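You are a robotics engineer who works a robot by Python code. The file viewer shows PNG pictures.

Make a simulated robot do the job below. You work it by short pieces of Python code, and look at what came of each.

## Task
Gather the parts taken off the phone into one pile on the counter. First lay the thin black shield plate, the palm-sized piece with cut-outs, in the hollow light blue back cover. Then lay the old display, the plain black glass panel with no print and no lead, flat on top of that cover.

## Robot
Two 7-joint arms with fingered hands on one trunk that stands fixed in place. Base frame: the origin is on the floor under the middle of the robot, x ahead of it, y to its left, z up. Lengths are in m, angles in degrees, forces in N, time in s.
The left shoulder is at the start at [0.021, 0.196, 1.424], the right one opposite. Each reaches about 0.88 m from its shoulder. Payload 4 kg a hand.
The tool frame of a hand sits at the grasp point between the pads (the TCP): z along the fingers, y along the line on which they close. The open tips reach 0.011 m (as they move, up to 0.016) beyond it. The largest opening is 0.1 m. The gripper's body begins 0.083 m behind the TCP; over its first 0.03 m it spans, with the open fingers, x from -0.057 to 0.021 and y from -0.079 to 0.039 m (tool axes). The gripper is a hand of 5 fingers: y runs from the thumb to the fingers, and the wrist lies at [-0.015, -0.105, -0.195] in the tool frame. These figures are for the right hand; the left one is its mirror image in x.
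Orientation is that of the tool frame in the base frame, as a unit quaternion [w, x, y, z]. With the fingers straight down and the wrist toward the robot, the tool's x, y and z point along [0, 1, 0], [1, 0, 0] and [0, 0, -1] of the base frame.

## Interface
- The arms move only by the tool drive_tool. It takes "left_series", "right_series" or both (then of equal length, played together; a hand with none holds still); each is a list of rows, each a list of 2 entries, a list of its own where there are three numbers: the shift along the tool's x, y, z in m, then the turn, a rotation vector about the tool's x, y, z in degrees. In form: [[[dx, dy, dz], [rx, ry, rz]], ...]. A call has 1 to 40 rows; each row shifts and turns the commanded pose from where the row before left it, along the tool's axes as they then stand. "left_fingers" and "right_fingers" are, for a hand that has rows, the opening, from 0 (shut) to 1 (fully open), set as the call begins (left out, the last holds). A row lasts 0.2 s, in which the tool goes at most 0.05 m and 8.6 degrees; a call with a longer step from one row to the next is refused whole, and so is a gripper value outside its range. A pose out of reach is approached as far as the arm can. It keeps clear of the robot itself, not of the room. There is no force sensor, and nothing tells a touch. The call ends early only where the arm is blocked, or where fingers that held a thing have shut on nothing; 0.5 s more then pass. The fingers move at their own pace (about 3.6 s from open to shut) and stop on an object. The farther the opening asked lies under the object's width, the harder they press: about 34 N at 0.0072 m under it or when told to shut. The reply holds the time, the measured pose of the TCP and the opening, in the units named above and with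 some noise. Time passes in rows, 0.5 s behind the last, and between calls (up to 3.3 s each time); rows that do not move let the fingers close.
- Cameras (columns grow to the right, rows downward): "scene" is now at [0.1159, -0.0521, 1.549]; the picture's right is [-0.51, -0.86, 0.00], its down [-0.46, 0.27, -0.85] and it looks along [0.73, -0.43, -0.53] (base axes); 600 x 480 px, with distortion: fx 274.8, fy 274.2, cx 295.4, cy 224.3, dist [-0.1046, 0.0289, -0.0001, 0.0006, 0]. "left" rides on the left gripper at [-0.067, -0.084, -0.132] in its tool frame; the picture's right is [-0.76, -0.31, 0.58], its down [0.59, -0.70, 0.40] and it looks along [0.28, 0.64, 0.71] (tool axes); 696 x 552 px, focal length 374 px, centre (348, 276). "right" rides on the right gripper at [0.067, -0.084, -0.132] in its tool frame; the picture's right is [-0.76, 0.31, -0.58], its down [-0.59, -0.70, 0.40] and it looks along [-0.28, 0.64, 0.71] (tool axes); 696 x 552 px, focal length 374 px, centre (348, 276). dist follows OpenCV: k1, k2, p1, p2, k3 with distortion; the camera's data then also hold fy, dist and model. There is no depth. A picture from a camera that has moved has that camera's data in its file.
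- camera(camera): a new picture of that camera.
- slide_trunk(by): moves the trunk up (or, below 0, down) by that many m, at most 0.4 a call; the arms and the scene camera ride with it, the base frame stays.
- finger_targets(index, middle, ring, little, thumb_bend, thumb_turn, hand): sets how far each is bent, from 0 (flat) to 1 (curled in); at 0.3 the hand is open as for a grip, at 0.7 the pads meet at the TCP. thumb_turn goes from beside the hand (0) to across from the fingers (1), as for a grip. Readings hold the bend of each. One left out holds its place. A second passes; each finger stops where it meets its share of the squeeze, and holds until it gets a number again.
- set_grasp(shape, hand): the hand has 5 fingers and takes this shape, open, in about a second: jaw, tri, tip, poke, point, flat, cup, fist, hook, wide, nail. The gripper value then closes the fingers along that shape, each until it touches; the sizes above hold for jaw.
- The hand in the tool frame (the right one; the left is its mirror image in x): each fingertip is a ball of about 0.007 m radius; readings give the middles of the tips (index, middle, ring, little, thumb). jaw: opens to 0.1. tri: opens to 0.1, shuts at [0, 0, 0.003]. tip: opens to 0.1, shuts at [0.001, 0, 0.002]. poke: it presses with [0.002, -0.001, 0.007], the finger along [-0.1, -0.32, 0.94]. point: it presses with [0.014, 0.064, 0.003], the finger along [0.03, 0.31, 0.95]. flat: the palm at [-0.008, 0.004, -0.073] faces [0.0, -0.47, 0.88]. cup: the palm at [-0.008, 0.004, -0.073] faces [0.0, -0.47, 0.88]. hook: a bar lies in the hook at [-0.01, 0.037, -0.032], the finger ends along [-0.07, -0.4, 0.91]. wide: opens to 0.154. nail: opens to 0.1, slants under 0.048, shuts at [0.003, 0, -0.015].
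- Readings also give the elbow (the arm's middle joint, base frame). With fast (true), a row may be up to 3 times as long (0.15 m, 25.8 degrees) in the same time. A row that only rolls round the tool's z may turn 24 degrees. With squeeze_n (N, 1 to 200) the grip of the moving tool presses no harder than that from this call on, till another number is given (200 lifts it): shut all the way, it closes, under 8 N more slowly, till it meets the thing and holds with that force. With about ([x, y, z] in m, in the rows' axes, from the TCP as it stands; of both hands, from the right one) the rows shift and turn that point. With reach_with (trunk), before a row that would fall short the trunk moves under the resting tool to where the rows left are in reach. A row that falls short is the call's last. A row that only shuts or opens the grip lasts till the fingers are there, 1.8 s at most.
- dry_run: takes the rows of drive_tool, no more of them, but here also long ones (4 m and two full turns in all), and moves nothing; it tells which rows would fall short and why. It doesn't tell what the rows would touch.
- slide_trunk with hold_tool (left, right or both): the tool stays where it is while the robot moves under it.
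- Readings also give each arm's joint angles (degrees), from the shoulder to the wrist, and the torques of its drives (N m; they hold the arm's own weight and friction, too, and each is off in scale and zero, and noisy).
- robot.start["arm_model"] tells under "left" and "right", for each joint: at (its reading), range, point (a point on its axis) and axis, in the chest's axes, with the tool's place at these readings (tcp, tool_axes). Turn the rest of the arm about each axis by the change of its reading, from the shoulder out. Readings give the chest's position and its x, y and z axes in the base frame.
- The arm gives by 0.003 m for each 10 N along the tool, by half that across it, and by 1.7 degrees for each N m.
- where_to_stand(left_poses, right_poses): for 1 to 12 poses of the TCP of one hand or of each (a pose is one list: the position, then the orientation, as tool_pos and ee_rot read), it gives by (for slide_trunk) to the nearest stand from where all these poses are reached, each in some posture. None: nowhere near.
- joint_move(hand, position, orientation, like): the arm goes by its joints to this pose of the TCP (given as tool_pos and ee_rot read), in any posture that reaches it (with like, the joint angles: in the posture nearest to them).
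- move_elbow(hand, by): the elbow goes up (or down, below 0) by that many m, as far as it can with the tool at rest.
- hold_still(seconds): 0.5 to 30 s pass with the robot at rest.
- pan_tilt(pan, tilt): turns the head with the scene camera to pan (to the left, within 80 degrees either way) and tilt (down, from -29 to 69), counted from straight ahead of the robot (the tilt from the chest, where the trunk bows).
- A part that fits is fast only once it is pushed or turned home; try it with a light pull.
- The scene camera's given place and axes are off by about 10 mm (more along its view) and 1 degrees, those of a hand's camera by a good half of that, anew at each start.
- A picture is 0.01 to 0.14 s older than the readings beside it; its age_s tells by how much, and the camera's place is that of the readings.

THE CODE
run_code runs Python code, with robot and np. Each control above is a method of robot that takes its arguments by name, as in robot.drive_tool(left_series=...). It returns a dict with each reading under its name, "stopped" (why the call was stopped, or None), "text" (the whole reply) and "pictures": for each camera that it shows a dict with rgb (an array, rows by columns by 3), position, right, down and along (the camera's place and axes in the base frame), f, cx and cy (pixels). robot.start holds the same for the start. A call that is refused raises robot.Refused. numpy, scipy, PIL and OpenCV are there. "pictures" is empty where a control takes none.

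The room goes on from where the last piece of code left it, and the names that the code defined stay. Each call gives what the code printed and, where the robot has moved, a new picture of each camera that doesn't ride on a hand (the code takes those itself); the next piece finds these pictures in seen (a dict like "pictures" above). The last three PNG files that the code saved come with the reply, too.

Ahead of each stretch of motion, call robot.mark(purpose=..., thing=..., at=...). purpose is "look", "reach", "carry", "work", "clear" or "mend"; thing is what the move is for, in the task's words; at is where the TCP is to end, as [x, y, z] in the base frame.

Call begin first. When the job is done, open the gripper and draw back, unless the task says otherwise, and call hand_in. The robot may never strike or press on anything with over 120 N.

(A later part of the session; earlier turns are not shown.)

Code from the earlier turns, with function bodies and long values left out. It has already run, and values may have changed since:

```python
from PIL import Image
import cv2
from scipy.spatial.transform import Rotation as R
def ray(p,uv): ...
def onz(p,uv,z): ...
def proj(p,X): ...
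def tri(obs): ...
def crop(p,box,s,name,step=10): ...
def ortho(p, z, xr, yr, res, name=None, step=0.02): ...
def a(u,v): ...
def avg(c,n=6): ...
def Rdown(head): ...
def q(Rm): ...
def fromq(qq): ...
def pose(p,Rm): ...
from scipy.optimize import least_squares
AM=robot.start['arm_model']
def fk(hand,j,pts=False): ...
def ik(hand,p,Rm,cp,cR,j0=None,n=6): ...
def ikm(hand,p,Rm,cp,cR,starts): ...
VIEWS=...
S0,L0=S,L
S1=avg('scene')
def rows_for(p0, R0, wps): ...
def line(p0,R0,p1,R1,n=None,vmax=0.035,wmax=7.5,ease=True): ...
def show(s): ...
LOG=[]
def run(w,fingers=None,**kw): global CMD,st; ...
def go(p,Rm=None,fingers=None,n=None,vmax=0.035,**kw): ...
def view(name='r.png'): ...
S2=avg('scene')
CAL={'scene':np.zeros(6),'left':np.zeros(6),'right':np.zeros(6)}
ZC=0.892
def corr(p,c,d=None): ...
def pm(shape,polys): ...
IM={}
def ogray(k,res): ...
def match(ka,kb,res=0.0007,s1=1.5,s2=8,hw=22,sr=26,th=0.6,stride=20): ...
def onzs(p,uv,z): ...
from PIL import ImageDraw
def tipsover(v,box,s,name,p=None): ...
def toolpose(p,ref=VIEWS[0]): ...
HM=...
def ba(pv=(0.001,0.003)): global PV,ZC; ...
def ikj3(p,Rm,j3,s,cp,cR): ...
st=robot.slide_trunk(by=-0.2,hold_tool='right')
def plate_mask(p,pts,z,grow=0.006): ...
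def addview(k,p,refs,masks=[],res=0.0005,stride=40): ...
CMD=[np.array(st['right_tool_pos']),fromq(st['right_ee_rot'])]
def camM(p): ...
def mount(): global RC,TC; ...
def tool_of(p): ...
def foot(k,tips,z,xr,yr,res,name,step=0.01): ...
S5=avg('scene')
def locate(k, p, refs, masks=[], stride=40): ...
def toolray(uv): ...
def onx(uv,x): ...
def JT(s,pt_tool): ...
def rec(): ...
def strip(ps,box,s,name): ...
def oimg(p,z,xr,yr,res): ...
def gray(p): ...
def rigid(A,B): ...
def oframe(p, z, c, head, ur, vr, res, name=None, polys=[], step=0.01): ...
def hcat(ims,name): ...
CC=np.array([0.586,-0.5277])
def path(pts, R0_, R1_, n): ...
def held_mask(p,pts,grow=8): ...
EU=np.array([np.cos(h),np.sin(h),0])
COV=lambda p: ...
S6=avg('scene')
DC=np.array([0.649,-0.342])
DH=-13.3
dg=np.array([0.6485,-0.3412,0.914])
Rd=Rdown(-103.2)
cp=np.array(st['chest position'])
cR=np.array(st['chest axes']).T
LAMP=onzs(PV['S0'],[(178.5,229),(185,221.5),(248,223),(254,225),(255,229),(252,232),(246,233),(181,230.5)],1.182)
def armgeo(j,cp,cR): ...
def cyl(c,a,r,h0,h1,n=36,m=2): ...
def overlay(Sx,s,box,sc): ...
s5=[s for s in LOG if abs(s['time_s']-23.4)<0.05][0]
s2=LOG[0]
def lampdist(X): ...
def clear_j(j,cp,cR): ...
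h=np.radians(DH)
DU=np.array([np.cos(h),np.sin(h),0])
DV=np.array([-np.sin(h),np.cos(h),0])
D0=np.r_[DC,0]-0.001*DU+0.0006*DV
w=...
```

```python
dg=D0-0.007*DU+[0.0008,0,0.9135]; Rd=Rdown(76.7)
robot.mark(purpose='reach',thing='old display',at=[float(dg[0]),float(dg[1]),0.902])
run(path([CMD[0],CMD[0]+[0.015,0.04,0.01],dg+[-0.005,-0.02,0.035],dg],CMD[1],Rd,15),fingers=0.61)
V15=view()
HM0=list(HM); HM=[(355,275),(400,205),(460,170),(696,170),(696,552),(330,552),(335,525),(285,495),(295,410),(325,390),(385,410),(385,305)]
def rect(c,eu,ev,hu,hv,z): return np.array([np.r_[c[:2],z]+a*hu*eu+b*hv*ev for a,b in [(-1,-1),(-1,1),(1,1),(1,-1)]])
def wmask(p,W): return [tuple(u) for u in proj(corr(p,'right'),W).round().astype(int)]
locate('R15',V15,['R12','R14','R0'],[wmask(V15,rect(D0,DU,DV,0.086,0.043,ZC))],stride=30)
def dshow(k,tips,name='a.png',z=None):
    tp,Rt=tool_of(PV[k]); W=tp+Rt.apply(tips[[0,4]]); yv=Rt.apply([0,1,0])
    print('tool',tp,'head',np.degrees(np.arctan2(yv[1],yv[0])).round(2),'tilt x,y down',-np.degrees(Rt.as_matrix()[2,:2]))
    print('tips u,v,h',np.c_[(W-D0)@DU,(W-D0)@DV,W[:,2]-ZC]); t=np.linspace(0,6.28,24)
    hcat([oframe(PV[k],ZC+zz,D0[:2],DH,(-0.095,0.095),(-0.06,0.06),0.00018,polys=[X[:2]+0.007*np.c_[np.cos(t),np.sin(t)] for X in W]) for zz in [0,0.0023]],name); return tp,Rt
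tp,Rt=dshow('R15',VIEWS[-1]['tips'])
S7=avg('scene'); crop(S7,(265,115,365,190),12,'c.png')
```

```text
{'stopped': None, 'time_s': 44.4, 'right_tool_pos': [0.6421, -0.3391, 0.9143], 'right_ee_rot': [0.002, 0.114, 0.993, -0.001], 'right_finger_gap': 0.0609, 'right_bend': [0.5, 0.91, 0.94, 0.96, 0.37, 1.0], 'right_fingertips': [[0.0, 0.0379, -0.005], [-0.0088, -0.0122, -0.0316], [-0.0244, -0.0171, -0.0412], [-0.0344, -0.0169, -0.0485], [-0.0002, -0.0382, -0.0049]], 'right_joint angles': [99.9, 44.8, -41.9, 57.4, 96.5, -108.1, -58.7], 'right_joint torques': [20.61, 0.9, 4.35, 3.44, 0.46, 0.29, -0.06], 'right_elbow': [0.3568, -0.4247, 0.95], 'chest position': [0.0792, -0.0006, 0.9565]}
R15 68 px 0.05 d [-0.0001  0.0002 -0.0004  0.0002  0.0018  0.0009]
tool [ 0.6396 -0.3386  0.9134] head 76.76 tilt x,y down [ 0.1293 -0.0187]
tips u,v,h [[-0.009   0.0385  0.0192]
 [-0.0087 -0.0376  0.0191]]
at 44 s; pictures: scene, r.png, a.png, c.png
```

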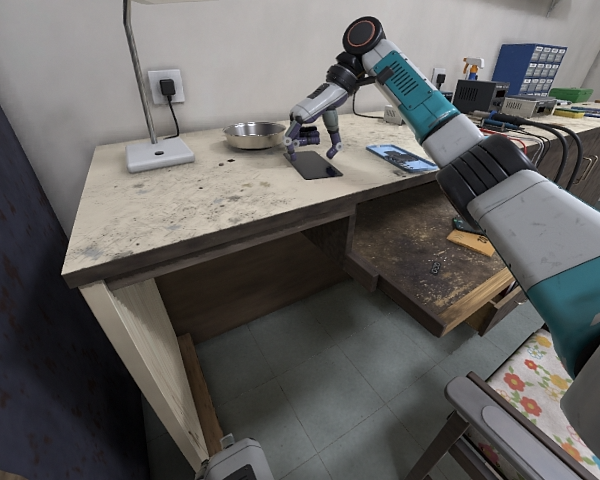

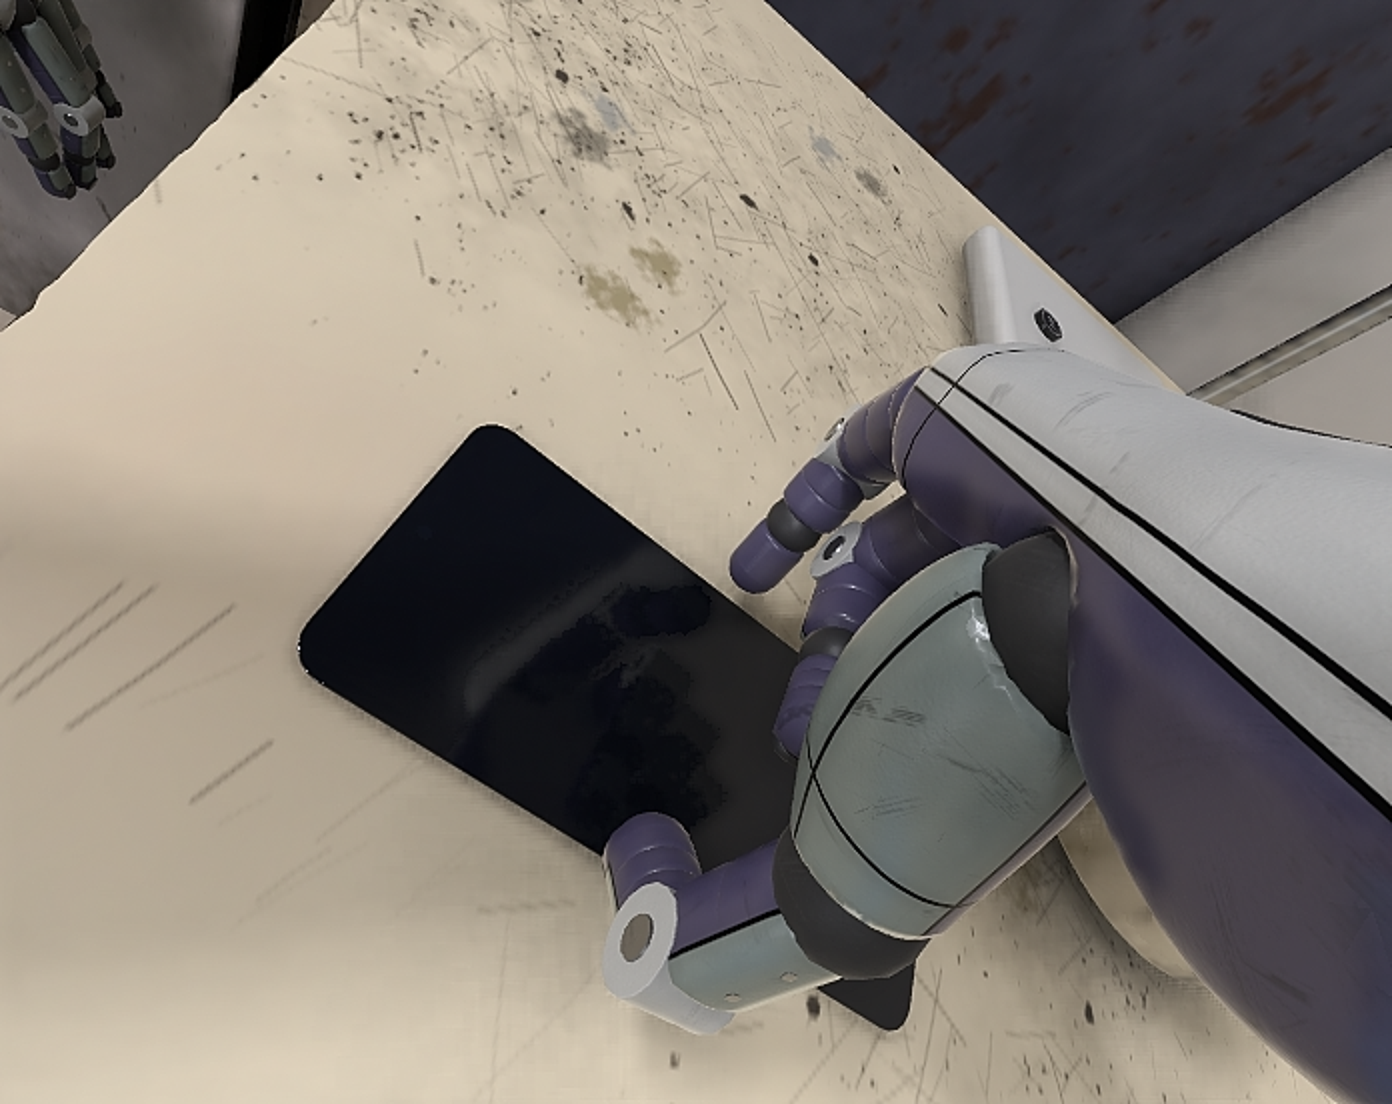

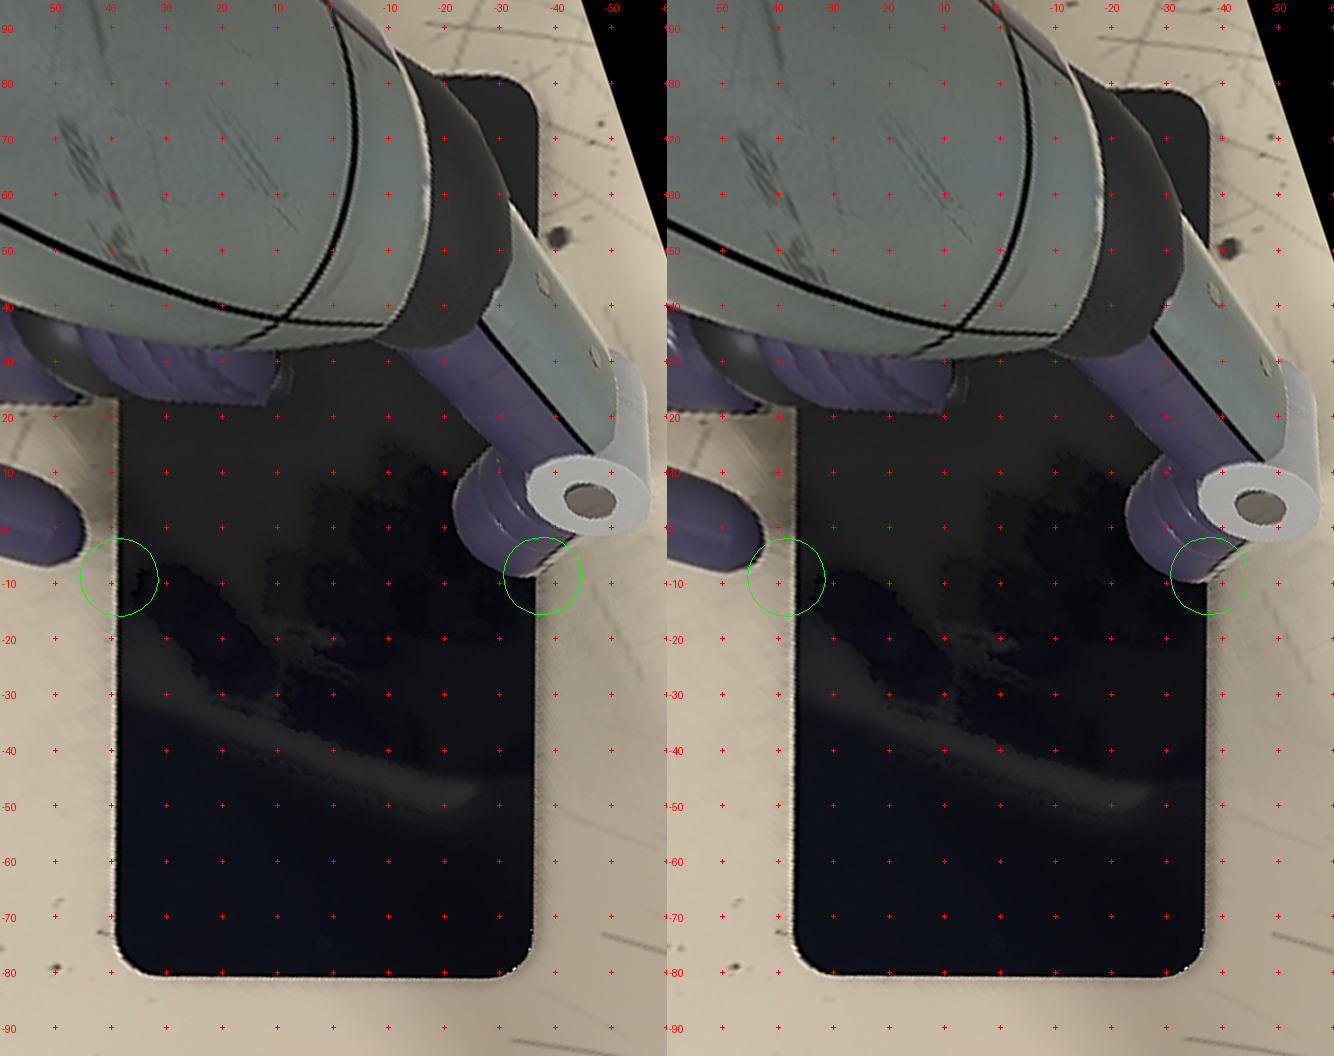

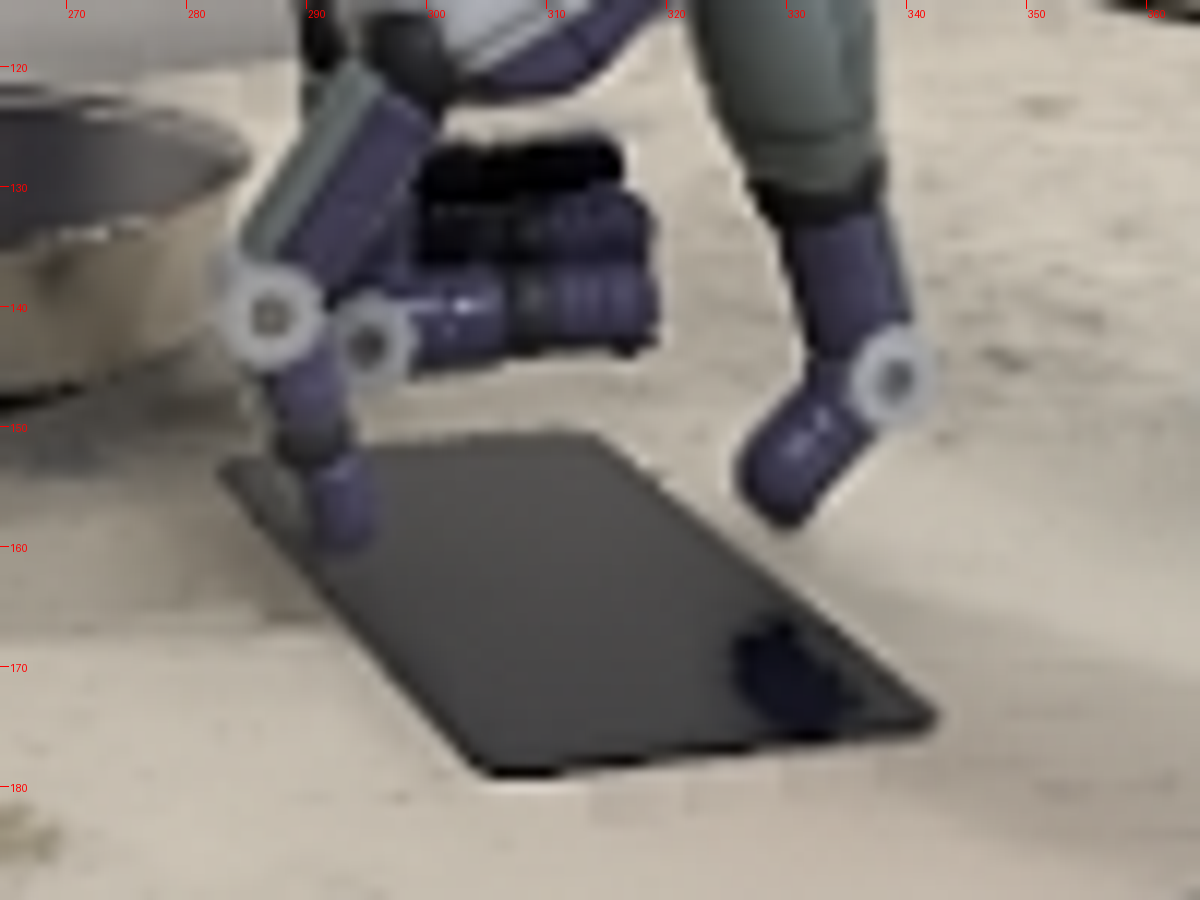

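```python
def locate_scene(k,Sx,refs,masks=[]):
    IM[k]=dict(p=Sx,c='scene',m=pm(Sx['rgb'].shape,masks)); W=[];U=[]
    for r_ in refs:
        m=match(r_,k,res=0.001,s1=3,s2=12,hw=25,sr=10,th=0.7,stride=25)
        if len(m): W.append(onzs(PV[r_],m[:,:2],ZC)); U.append(m[:,2:])
    W=np.vstack(W);U=np.vstack(U)
    r=least_squares(lambda d:np.r_[(proj(corr(Sx,'scene',CAL['scene']+d),W)-U).ravel(),0.3*d/np.r_[[.002]*3,[.005]*3]],np.zeros(6),loss='cauchy',f_scale=0.4,x_scale=0.003)
    PV[k]=corr(Sx,'scene',CAL['scene']+r.x); print(k,len(W),'px',np.median(np.abs(r.fun)).round(2),'d',r.x)
locate_scene('S7',S7,['R0','L0','R12'],[[(280,160),(288,105),(340,10),(390,10),(600,200),(600,400),(440,190),(360,90),(345,160)]])
p=PV['S7']
def onu(uv,u):
    o,d=ray(p,uv); X=o+d*((u-(o-D0)@DU)/(d@DU)); return np.array([(X-D0)@DV,X[2]-ZC])
for uv in [(330,158.6),(330.1,154),(293,157.2),(291.2,160.5)]: print(uv,onu(uv,-0.009))
def side(p,c,eu,ev,u,vr,zr,res,name,pts=[]):
    vs=np.arange(vr[1],vr[0],-res); zs=np.arange(zr[1],zr[0],-res); V,Z=np.meshgrid(vs,zs)
    W=np.r_[c[:2],ZC]+u*eu+V.ravel()[:,None]*ev+Z.ravel()[:,None]*np.array([0,0,1]); uv=proj(p,W).reshape(V.shape+(2,)).astype(np.float32)
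    im=Image.fromarray(cv2.remap(p['rgb'],uv[...,0],uv[...,1],cv2.INTER_CUBIC)); d=ImageDraw.Draw(im)
    for v in np.arange(-0.06,0.061,0.01):
        d.text(((vr[1]-v)/res-6,2),'%d'%round(v*1000),fill=(255,0,0))
        for z in np.arange(0,zr[1],0.01): c_,r_=(vr[1]-v)/res,(zr[1]-z)/res; d.ellipse([c_-1,r_-1,c_+1,r_+1],fill=(255,0,0))
    for v,z in pts: c_,r_,k_=(vr[1]-v)/res,(zr[1]-z)/res,0.007/res; d.ellipse([c_-k_,r_-k_,c_+k_,r_+k_],outline=(0,255,0))
    im.save(name)
side(p,D0,DU,DV,-0.009,(-0.07,0.07),(-0.01,0.06),0.0001,'a.png',[(0.0385,0.0192),(-0.0376,0.0191)])
tipsover(dict(p=V15,pos=tp,rot=Rt,tips=VIEWS[-1]['tips']),(280,240,440,520),4,'b.png',PV['R15'])
```

```text
S7 102 px 0.06 d [ 0.0004 -0.0001 -0.0011  0.0009 -0.0006  0.0006]
(330, 158.6) [-0.0392  0.0092]
(330.1, 154) [-0.0388  0.0186]
(293, 157.2) [0.0374 0.019 ]
(291.2, 160.5) [0.041  0.0129]
at 44 s; pictures: a.png, b.png
```

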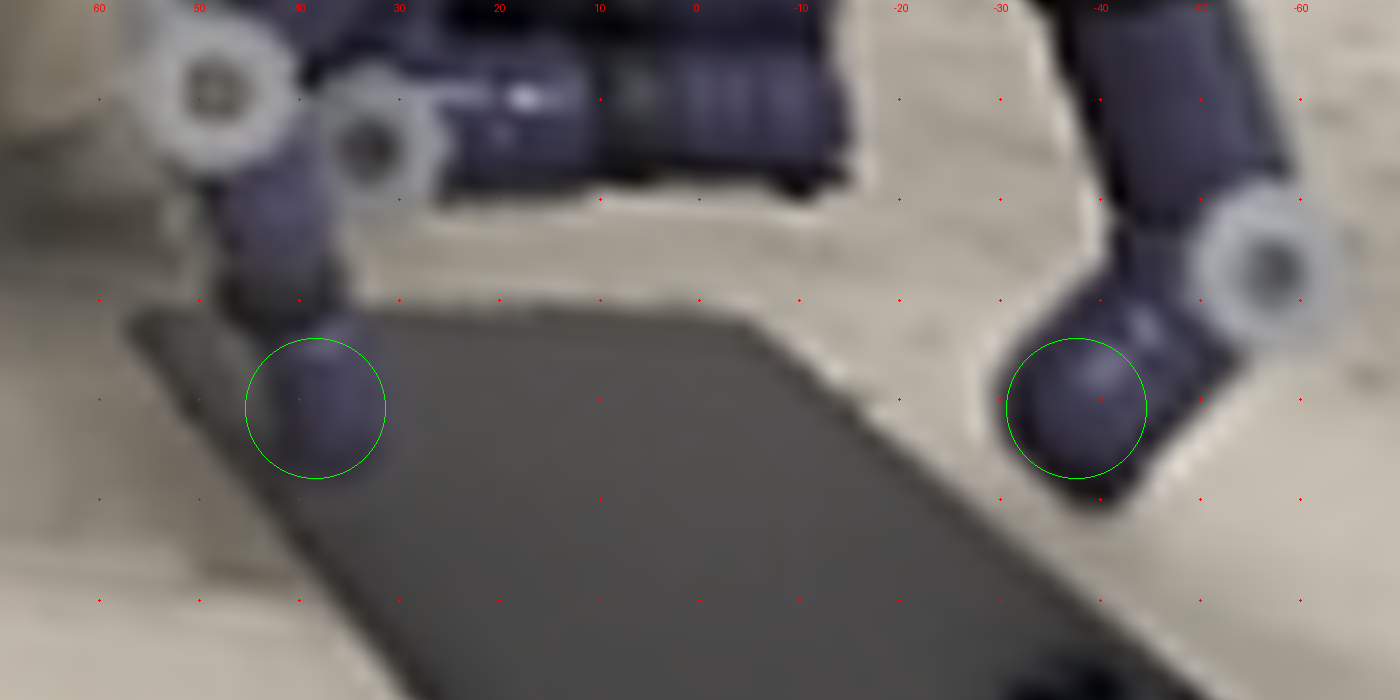

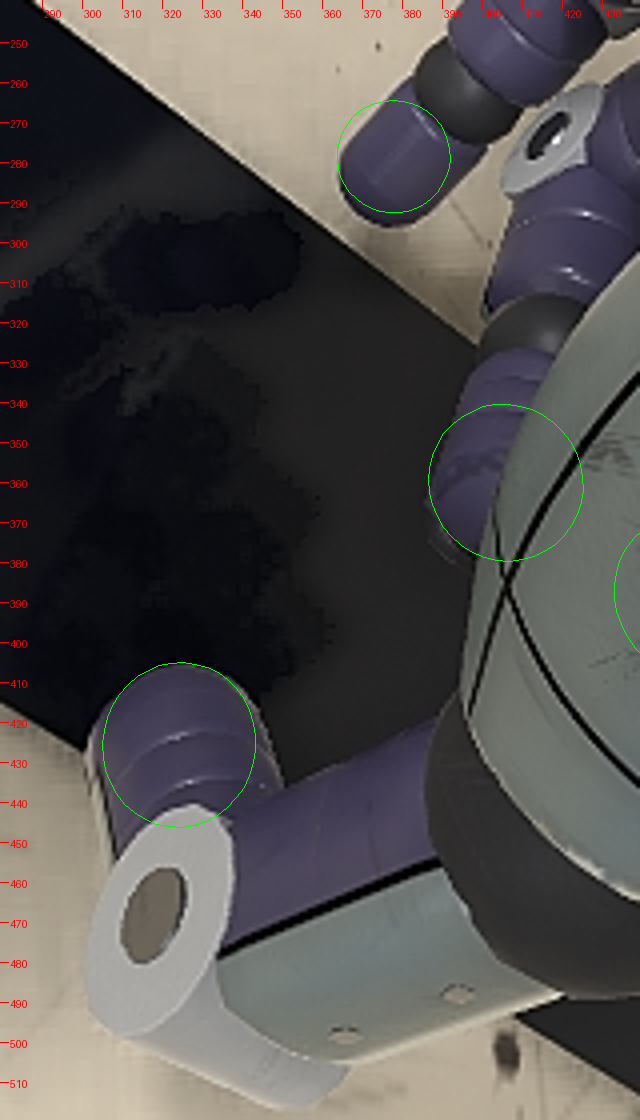

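```python
Rd=Rdown(76.25); g=CMD[0]-0.0016*DV+0.001*DU; g[2]=0.9024
run([(g+[0,0,z],Rd) for z in [0.008,0.004,0.0015,0]])
V16=view(); locate('R16',V16,['R15'],[wmask(V16,rect(D0,DU,DV,0.086,0.043,ZC))],stride=36)
tp,Rt=dshow('R16',VIEWS[-1]['tips'])
def sideview(name,c=D0,eu=DU,ev=DV,u=-0.008):
    Sx=avg('scene'); p=dict(PV['S7']); p['rgb']=Sx['rgb']; side(p,c,eu,ev,u,(-0.07,0.07),(-0.03,0.05),0.0001,name); return Sx
sideview('c.png');
```

```text
{'stopped': None, 'time_s': 45.5, 'right_tool_pos': [0.6431, -0.3406, 0.9034], 'right_ee_rot': [0.002, 0.119, 0.993, -0.001], 'right_finger_gap': 0.0609, 'right_bend': [0.5, 0.91, 0.94, 0.96, 0.37, 1.0], 'right_fingertips': [[0.0, 0.0379, -0.005], [-0.0088, -0.0122, -0.0316], [-0.0244, -0.0171, -0.0412], [-0.0344, -0.0169, -0.0485], [-0.0001, -0.038, -0.0054]], 'right_joint angles': [99.3, 45.9, -43.6, 58.1, 97.7, -106.3, -58.9], 'right_joint torques': [17.79, 1.47, 4.25, 3.49, 0.38, 0.21, -0.02], 'right_elbow': [0.3523, -0.4287, 0.9464], 'chest position': [0.0792, -0.0005, 0.9566]}
R16 122 px 0.04 d [-0.0005  0.0017 -0.0014  0.0003  0.0002  0.0015]
tool [ 0.6408 -0.3408  0.9041] head 76.26 tilt x,y down [0.2427 0.0046]
tips u,v,h [[-0.007   0.0366  0.0099]
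 [-0.0075 -0.0393  0.0103]]
at 45 s; pictures: scene, r.png, a.png, c.png
```

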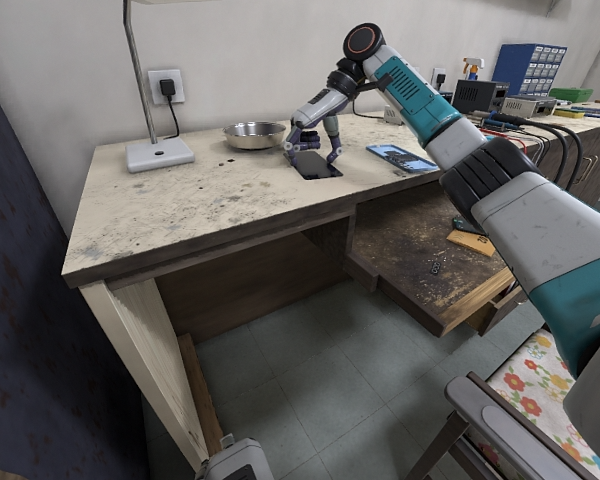

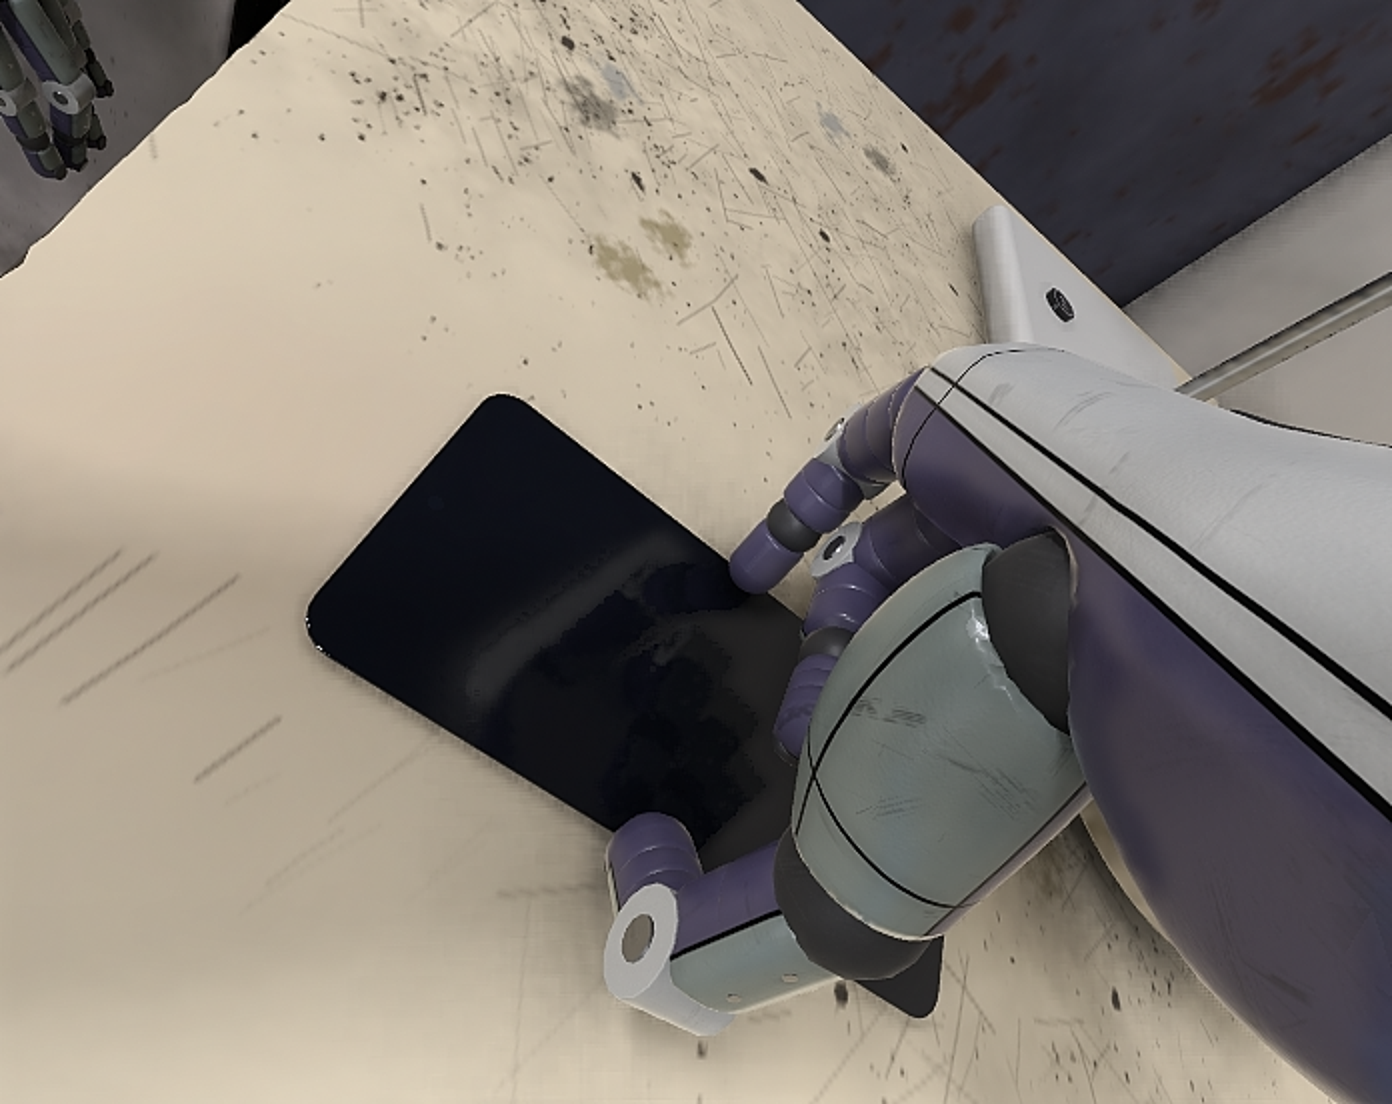

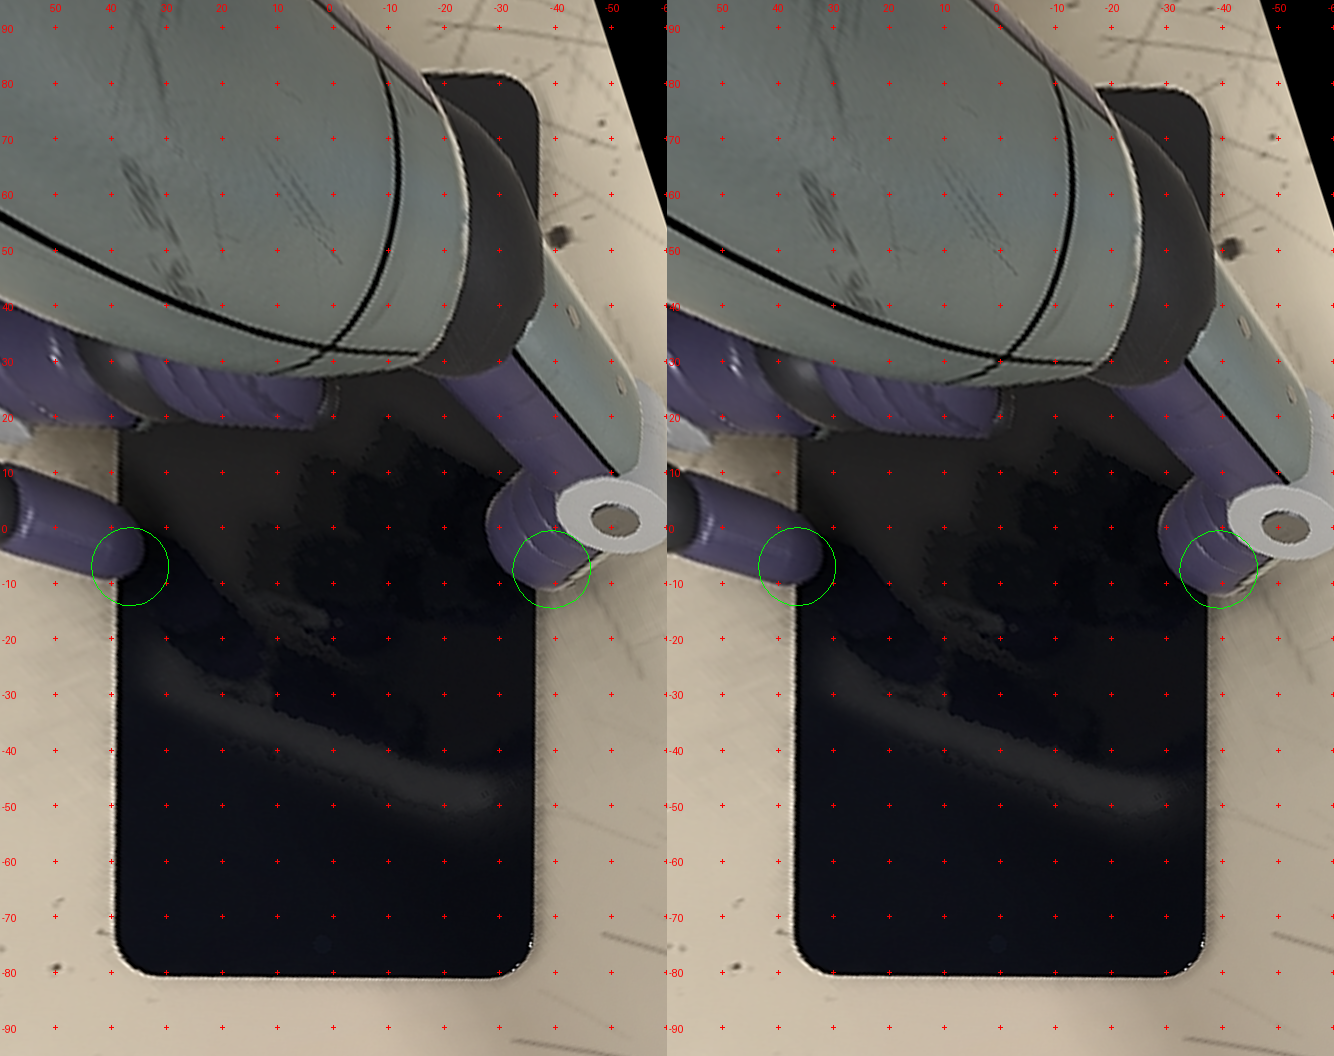

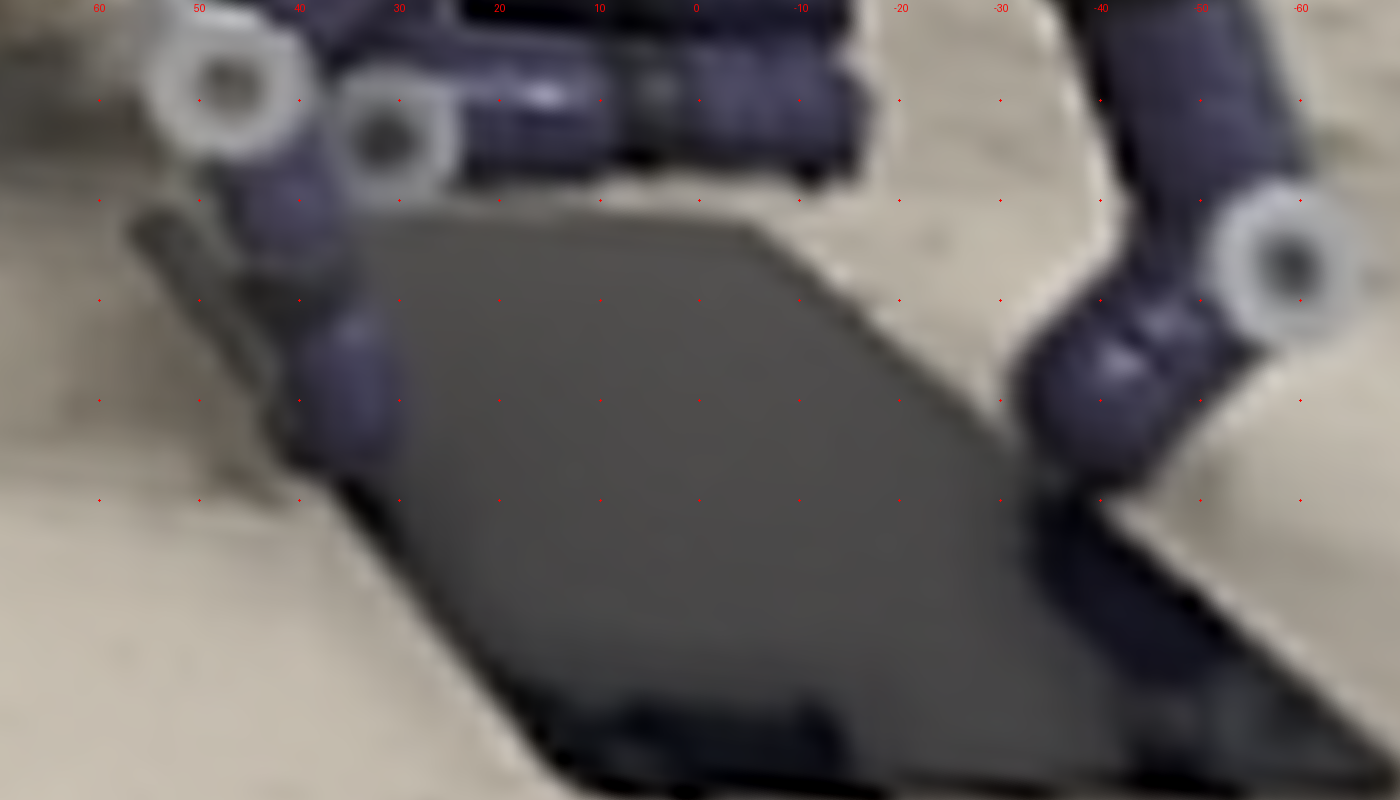

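```python
run([(g+[0,0,z],Rd) for z in [-0.002,-0.003,-0.003,-0.003]],fingers=0.545,squeeze_n=7)
V17=view(); locate('R17',V17,['R15'],[wmask(V17,rect(D0,DU,DV,0.086,0.046,ZC))],stride=36)
tp,Rt=dshow('R17',VIEWS[-1]['tips'])
strip([V16,V17],(280,245,430,505),4,'b.png')
sideview('c.png');
```

```text
{'stopped': None, 'time_s': 46.7, 'right_tool_pos': [0.6438, -0.3409, 0.9028], 'right_ee_rot': [0.003, 0.119, 0.993, -0.001], 'right_finger_gap': 0.0596, 'right_bend': [0.5, 0.98, 0.99, 1.0, 0.37, 1.0], 'right_fingertips': [[0.0003, 0.0371, -0.0049], [-0.0083, -0.0157, -0.0425], [-0.0226, -0.0194, -0.0495], [-0.0321, -0.018, -0.0587], [-0.0001, -0.038, -0.0054]], 'right_joint angles': [99.0, 46.0, -43.5, 58.4, 97.7, -106.1, -58.9], 'right_joint torques': [15.52, 0.44, 2.94, 3.08, 0.23, 0.23, -0.09], 'right_elbow': [0.3541, -0.4296, 0.9463], 'chest position': [0.0792, -0.0003, 0.9566]}
R17 117 px 0.03 d [-0.0009  0.0017 -0.0017  0.0004  0.0026  0.    ]
tool [ 0.6408 -0.3402  0.9029] head 76.21 tilt x,y down [0.3581 0.0332]
tips u,v,h [[-0.0074  0.0364  0.0086]
 [-0.0076 -0.0387  0.0091]]
at 47 s; pictures: scene, a.png, b.png, c.png
```

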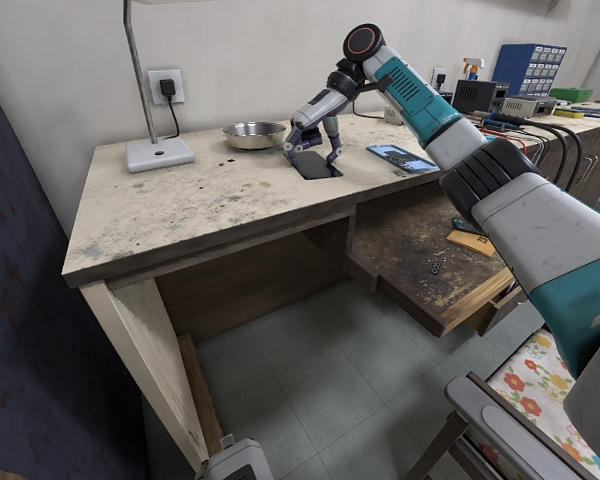

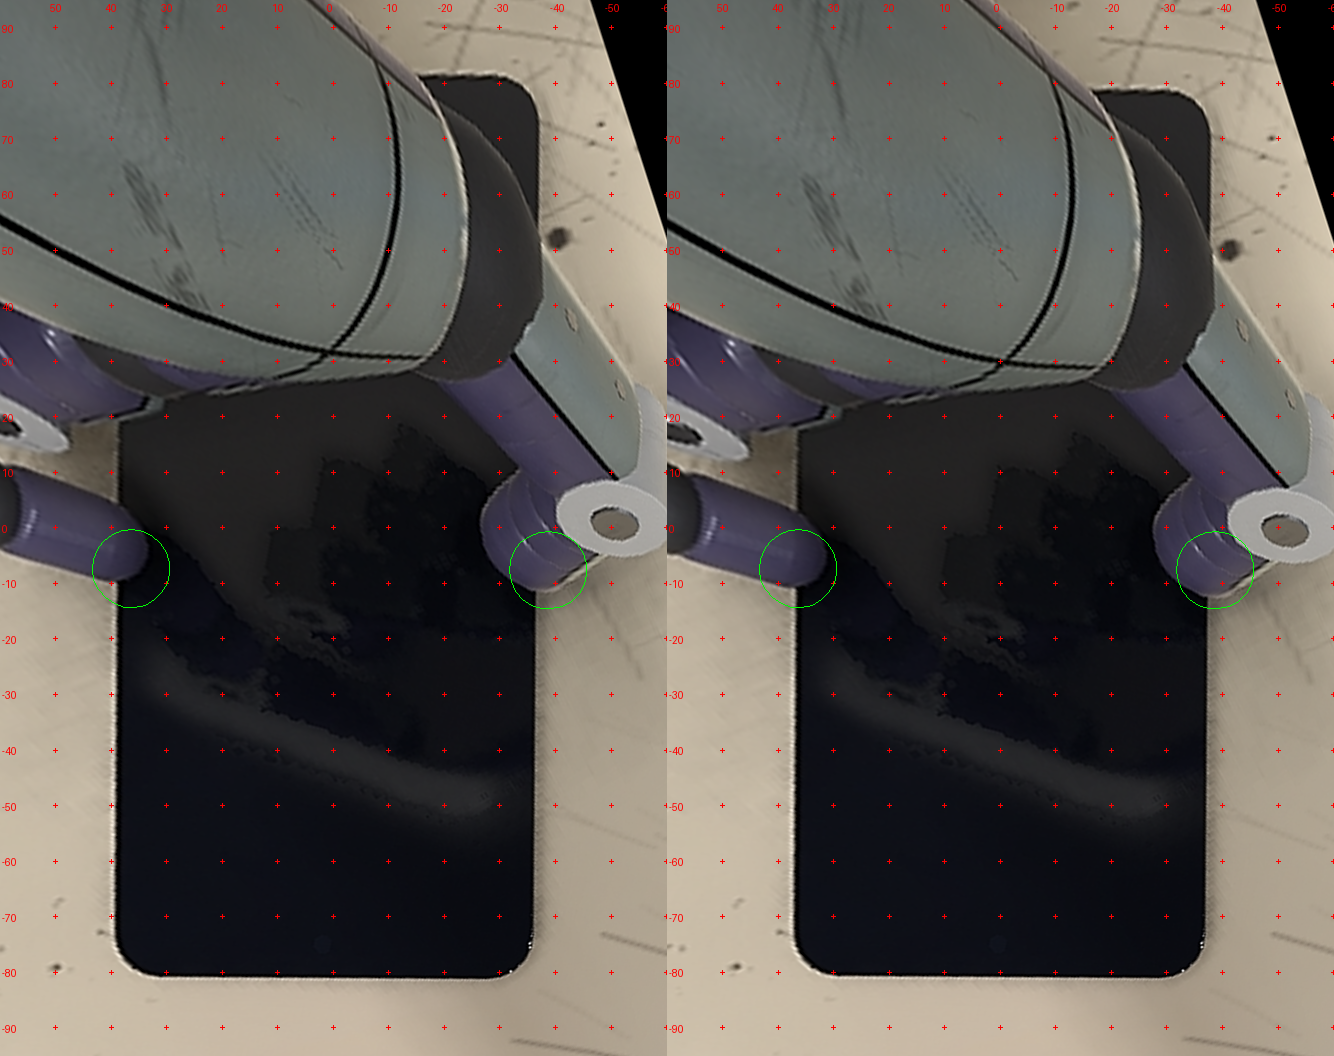

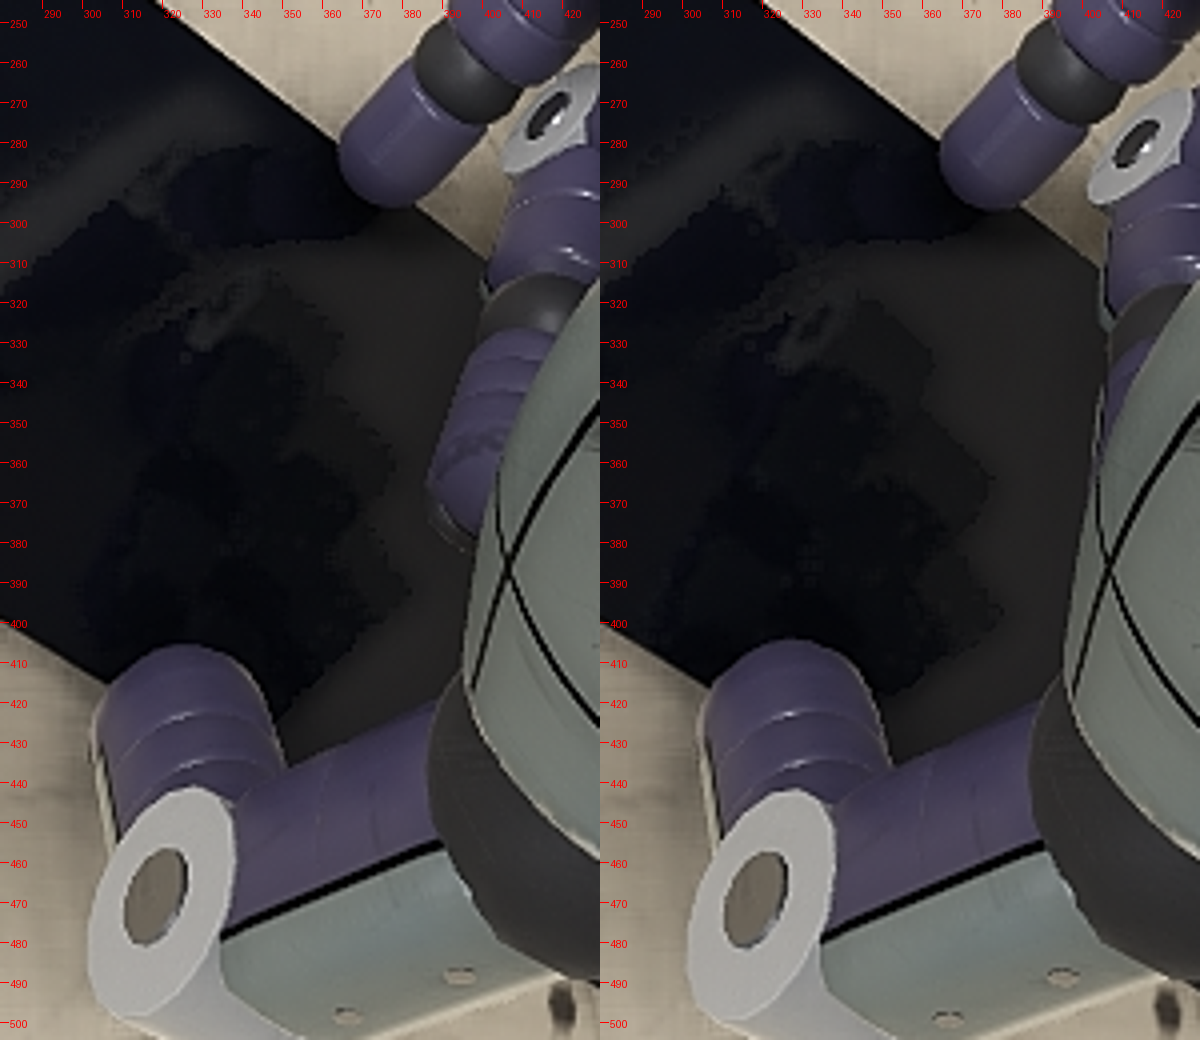

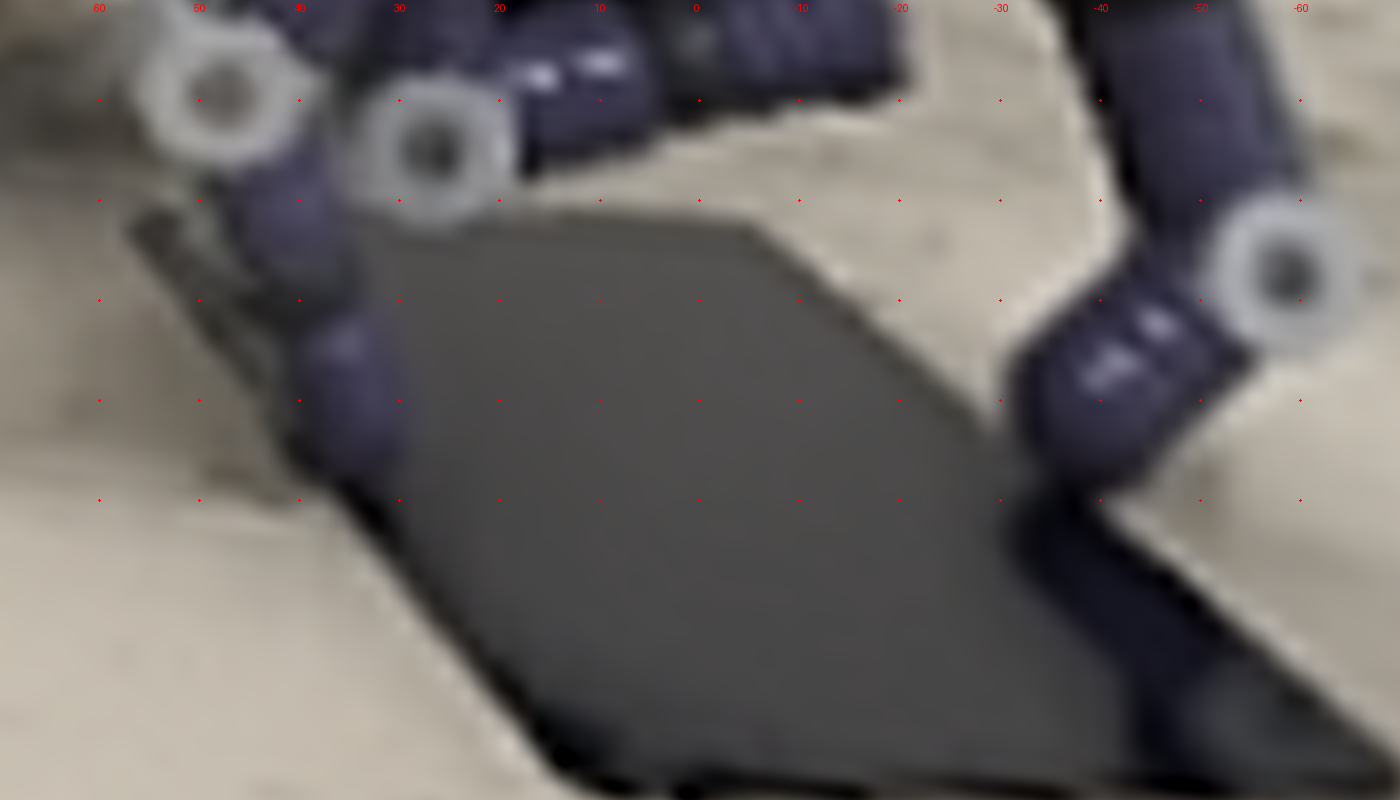

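```python
run([(CMD[0],Rd)]*2,fingers=0.545,squeeze_n=13)
V18=view(); locate('R18',V18,['R15'],[wmask(V18,rect(D0,DU,DV,0.086,0.046,ZC))],stride=36)
tp,Rt=dshow('R18',VIEWS[-1]['tips'])
strip([V17,V18],(280,245,430,505),4,'b.png')
sideview('c.png');
```

```text
{'stopped': None, 'time_s': 47.3, 'right_tool_pos': [0.6439, -0.3409, 0.9029], 'right_ee_rot': [0.003, 0.119, 0.993, -0.001], 'right_finger_gap': 0.0596, 'right_bend': [0.51, 1.0, 1.0, 1.0, 0.37, 1.0], 'right_fingertips': [[0.0003, 0.0371, -0.0049], [-0.0077, -0.0151, -0.0491], [-0.0228, -0.0194, -0.0544], [-0.0321, -0.0169, -0.0621], [-0.0001, -0.038, -0.0054]], 'right_joint angles': [99.0, 46.0, -43.5, 58.4, 97.7, -106.1, -58.8], 'right_joint torques': [15.62, 0.57, 3.0, 3.14, 0.18, 0.16, -0.08], 'right_elbow': [0.3541, -0.4296, 0.9463], 'chest position': [0.0792, -0.0003, 0.9566]}
R18 117 px 0.02 d [-0.0009  0.0017 -0.0017  0.0005  0.0025 -0.0001]
tool [ 0.6409 -0.3402  0.903 ] head 76.18 tilt x,y down [0.3587 0.0373]
tips u,v,h [[-0.0073  0.0364  0.0087]
 [-0.0076 -0.0387  0.0092]]
at 47 s; pictures: scene, a.png, b.png, c.png
```

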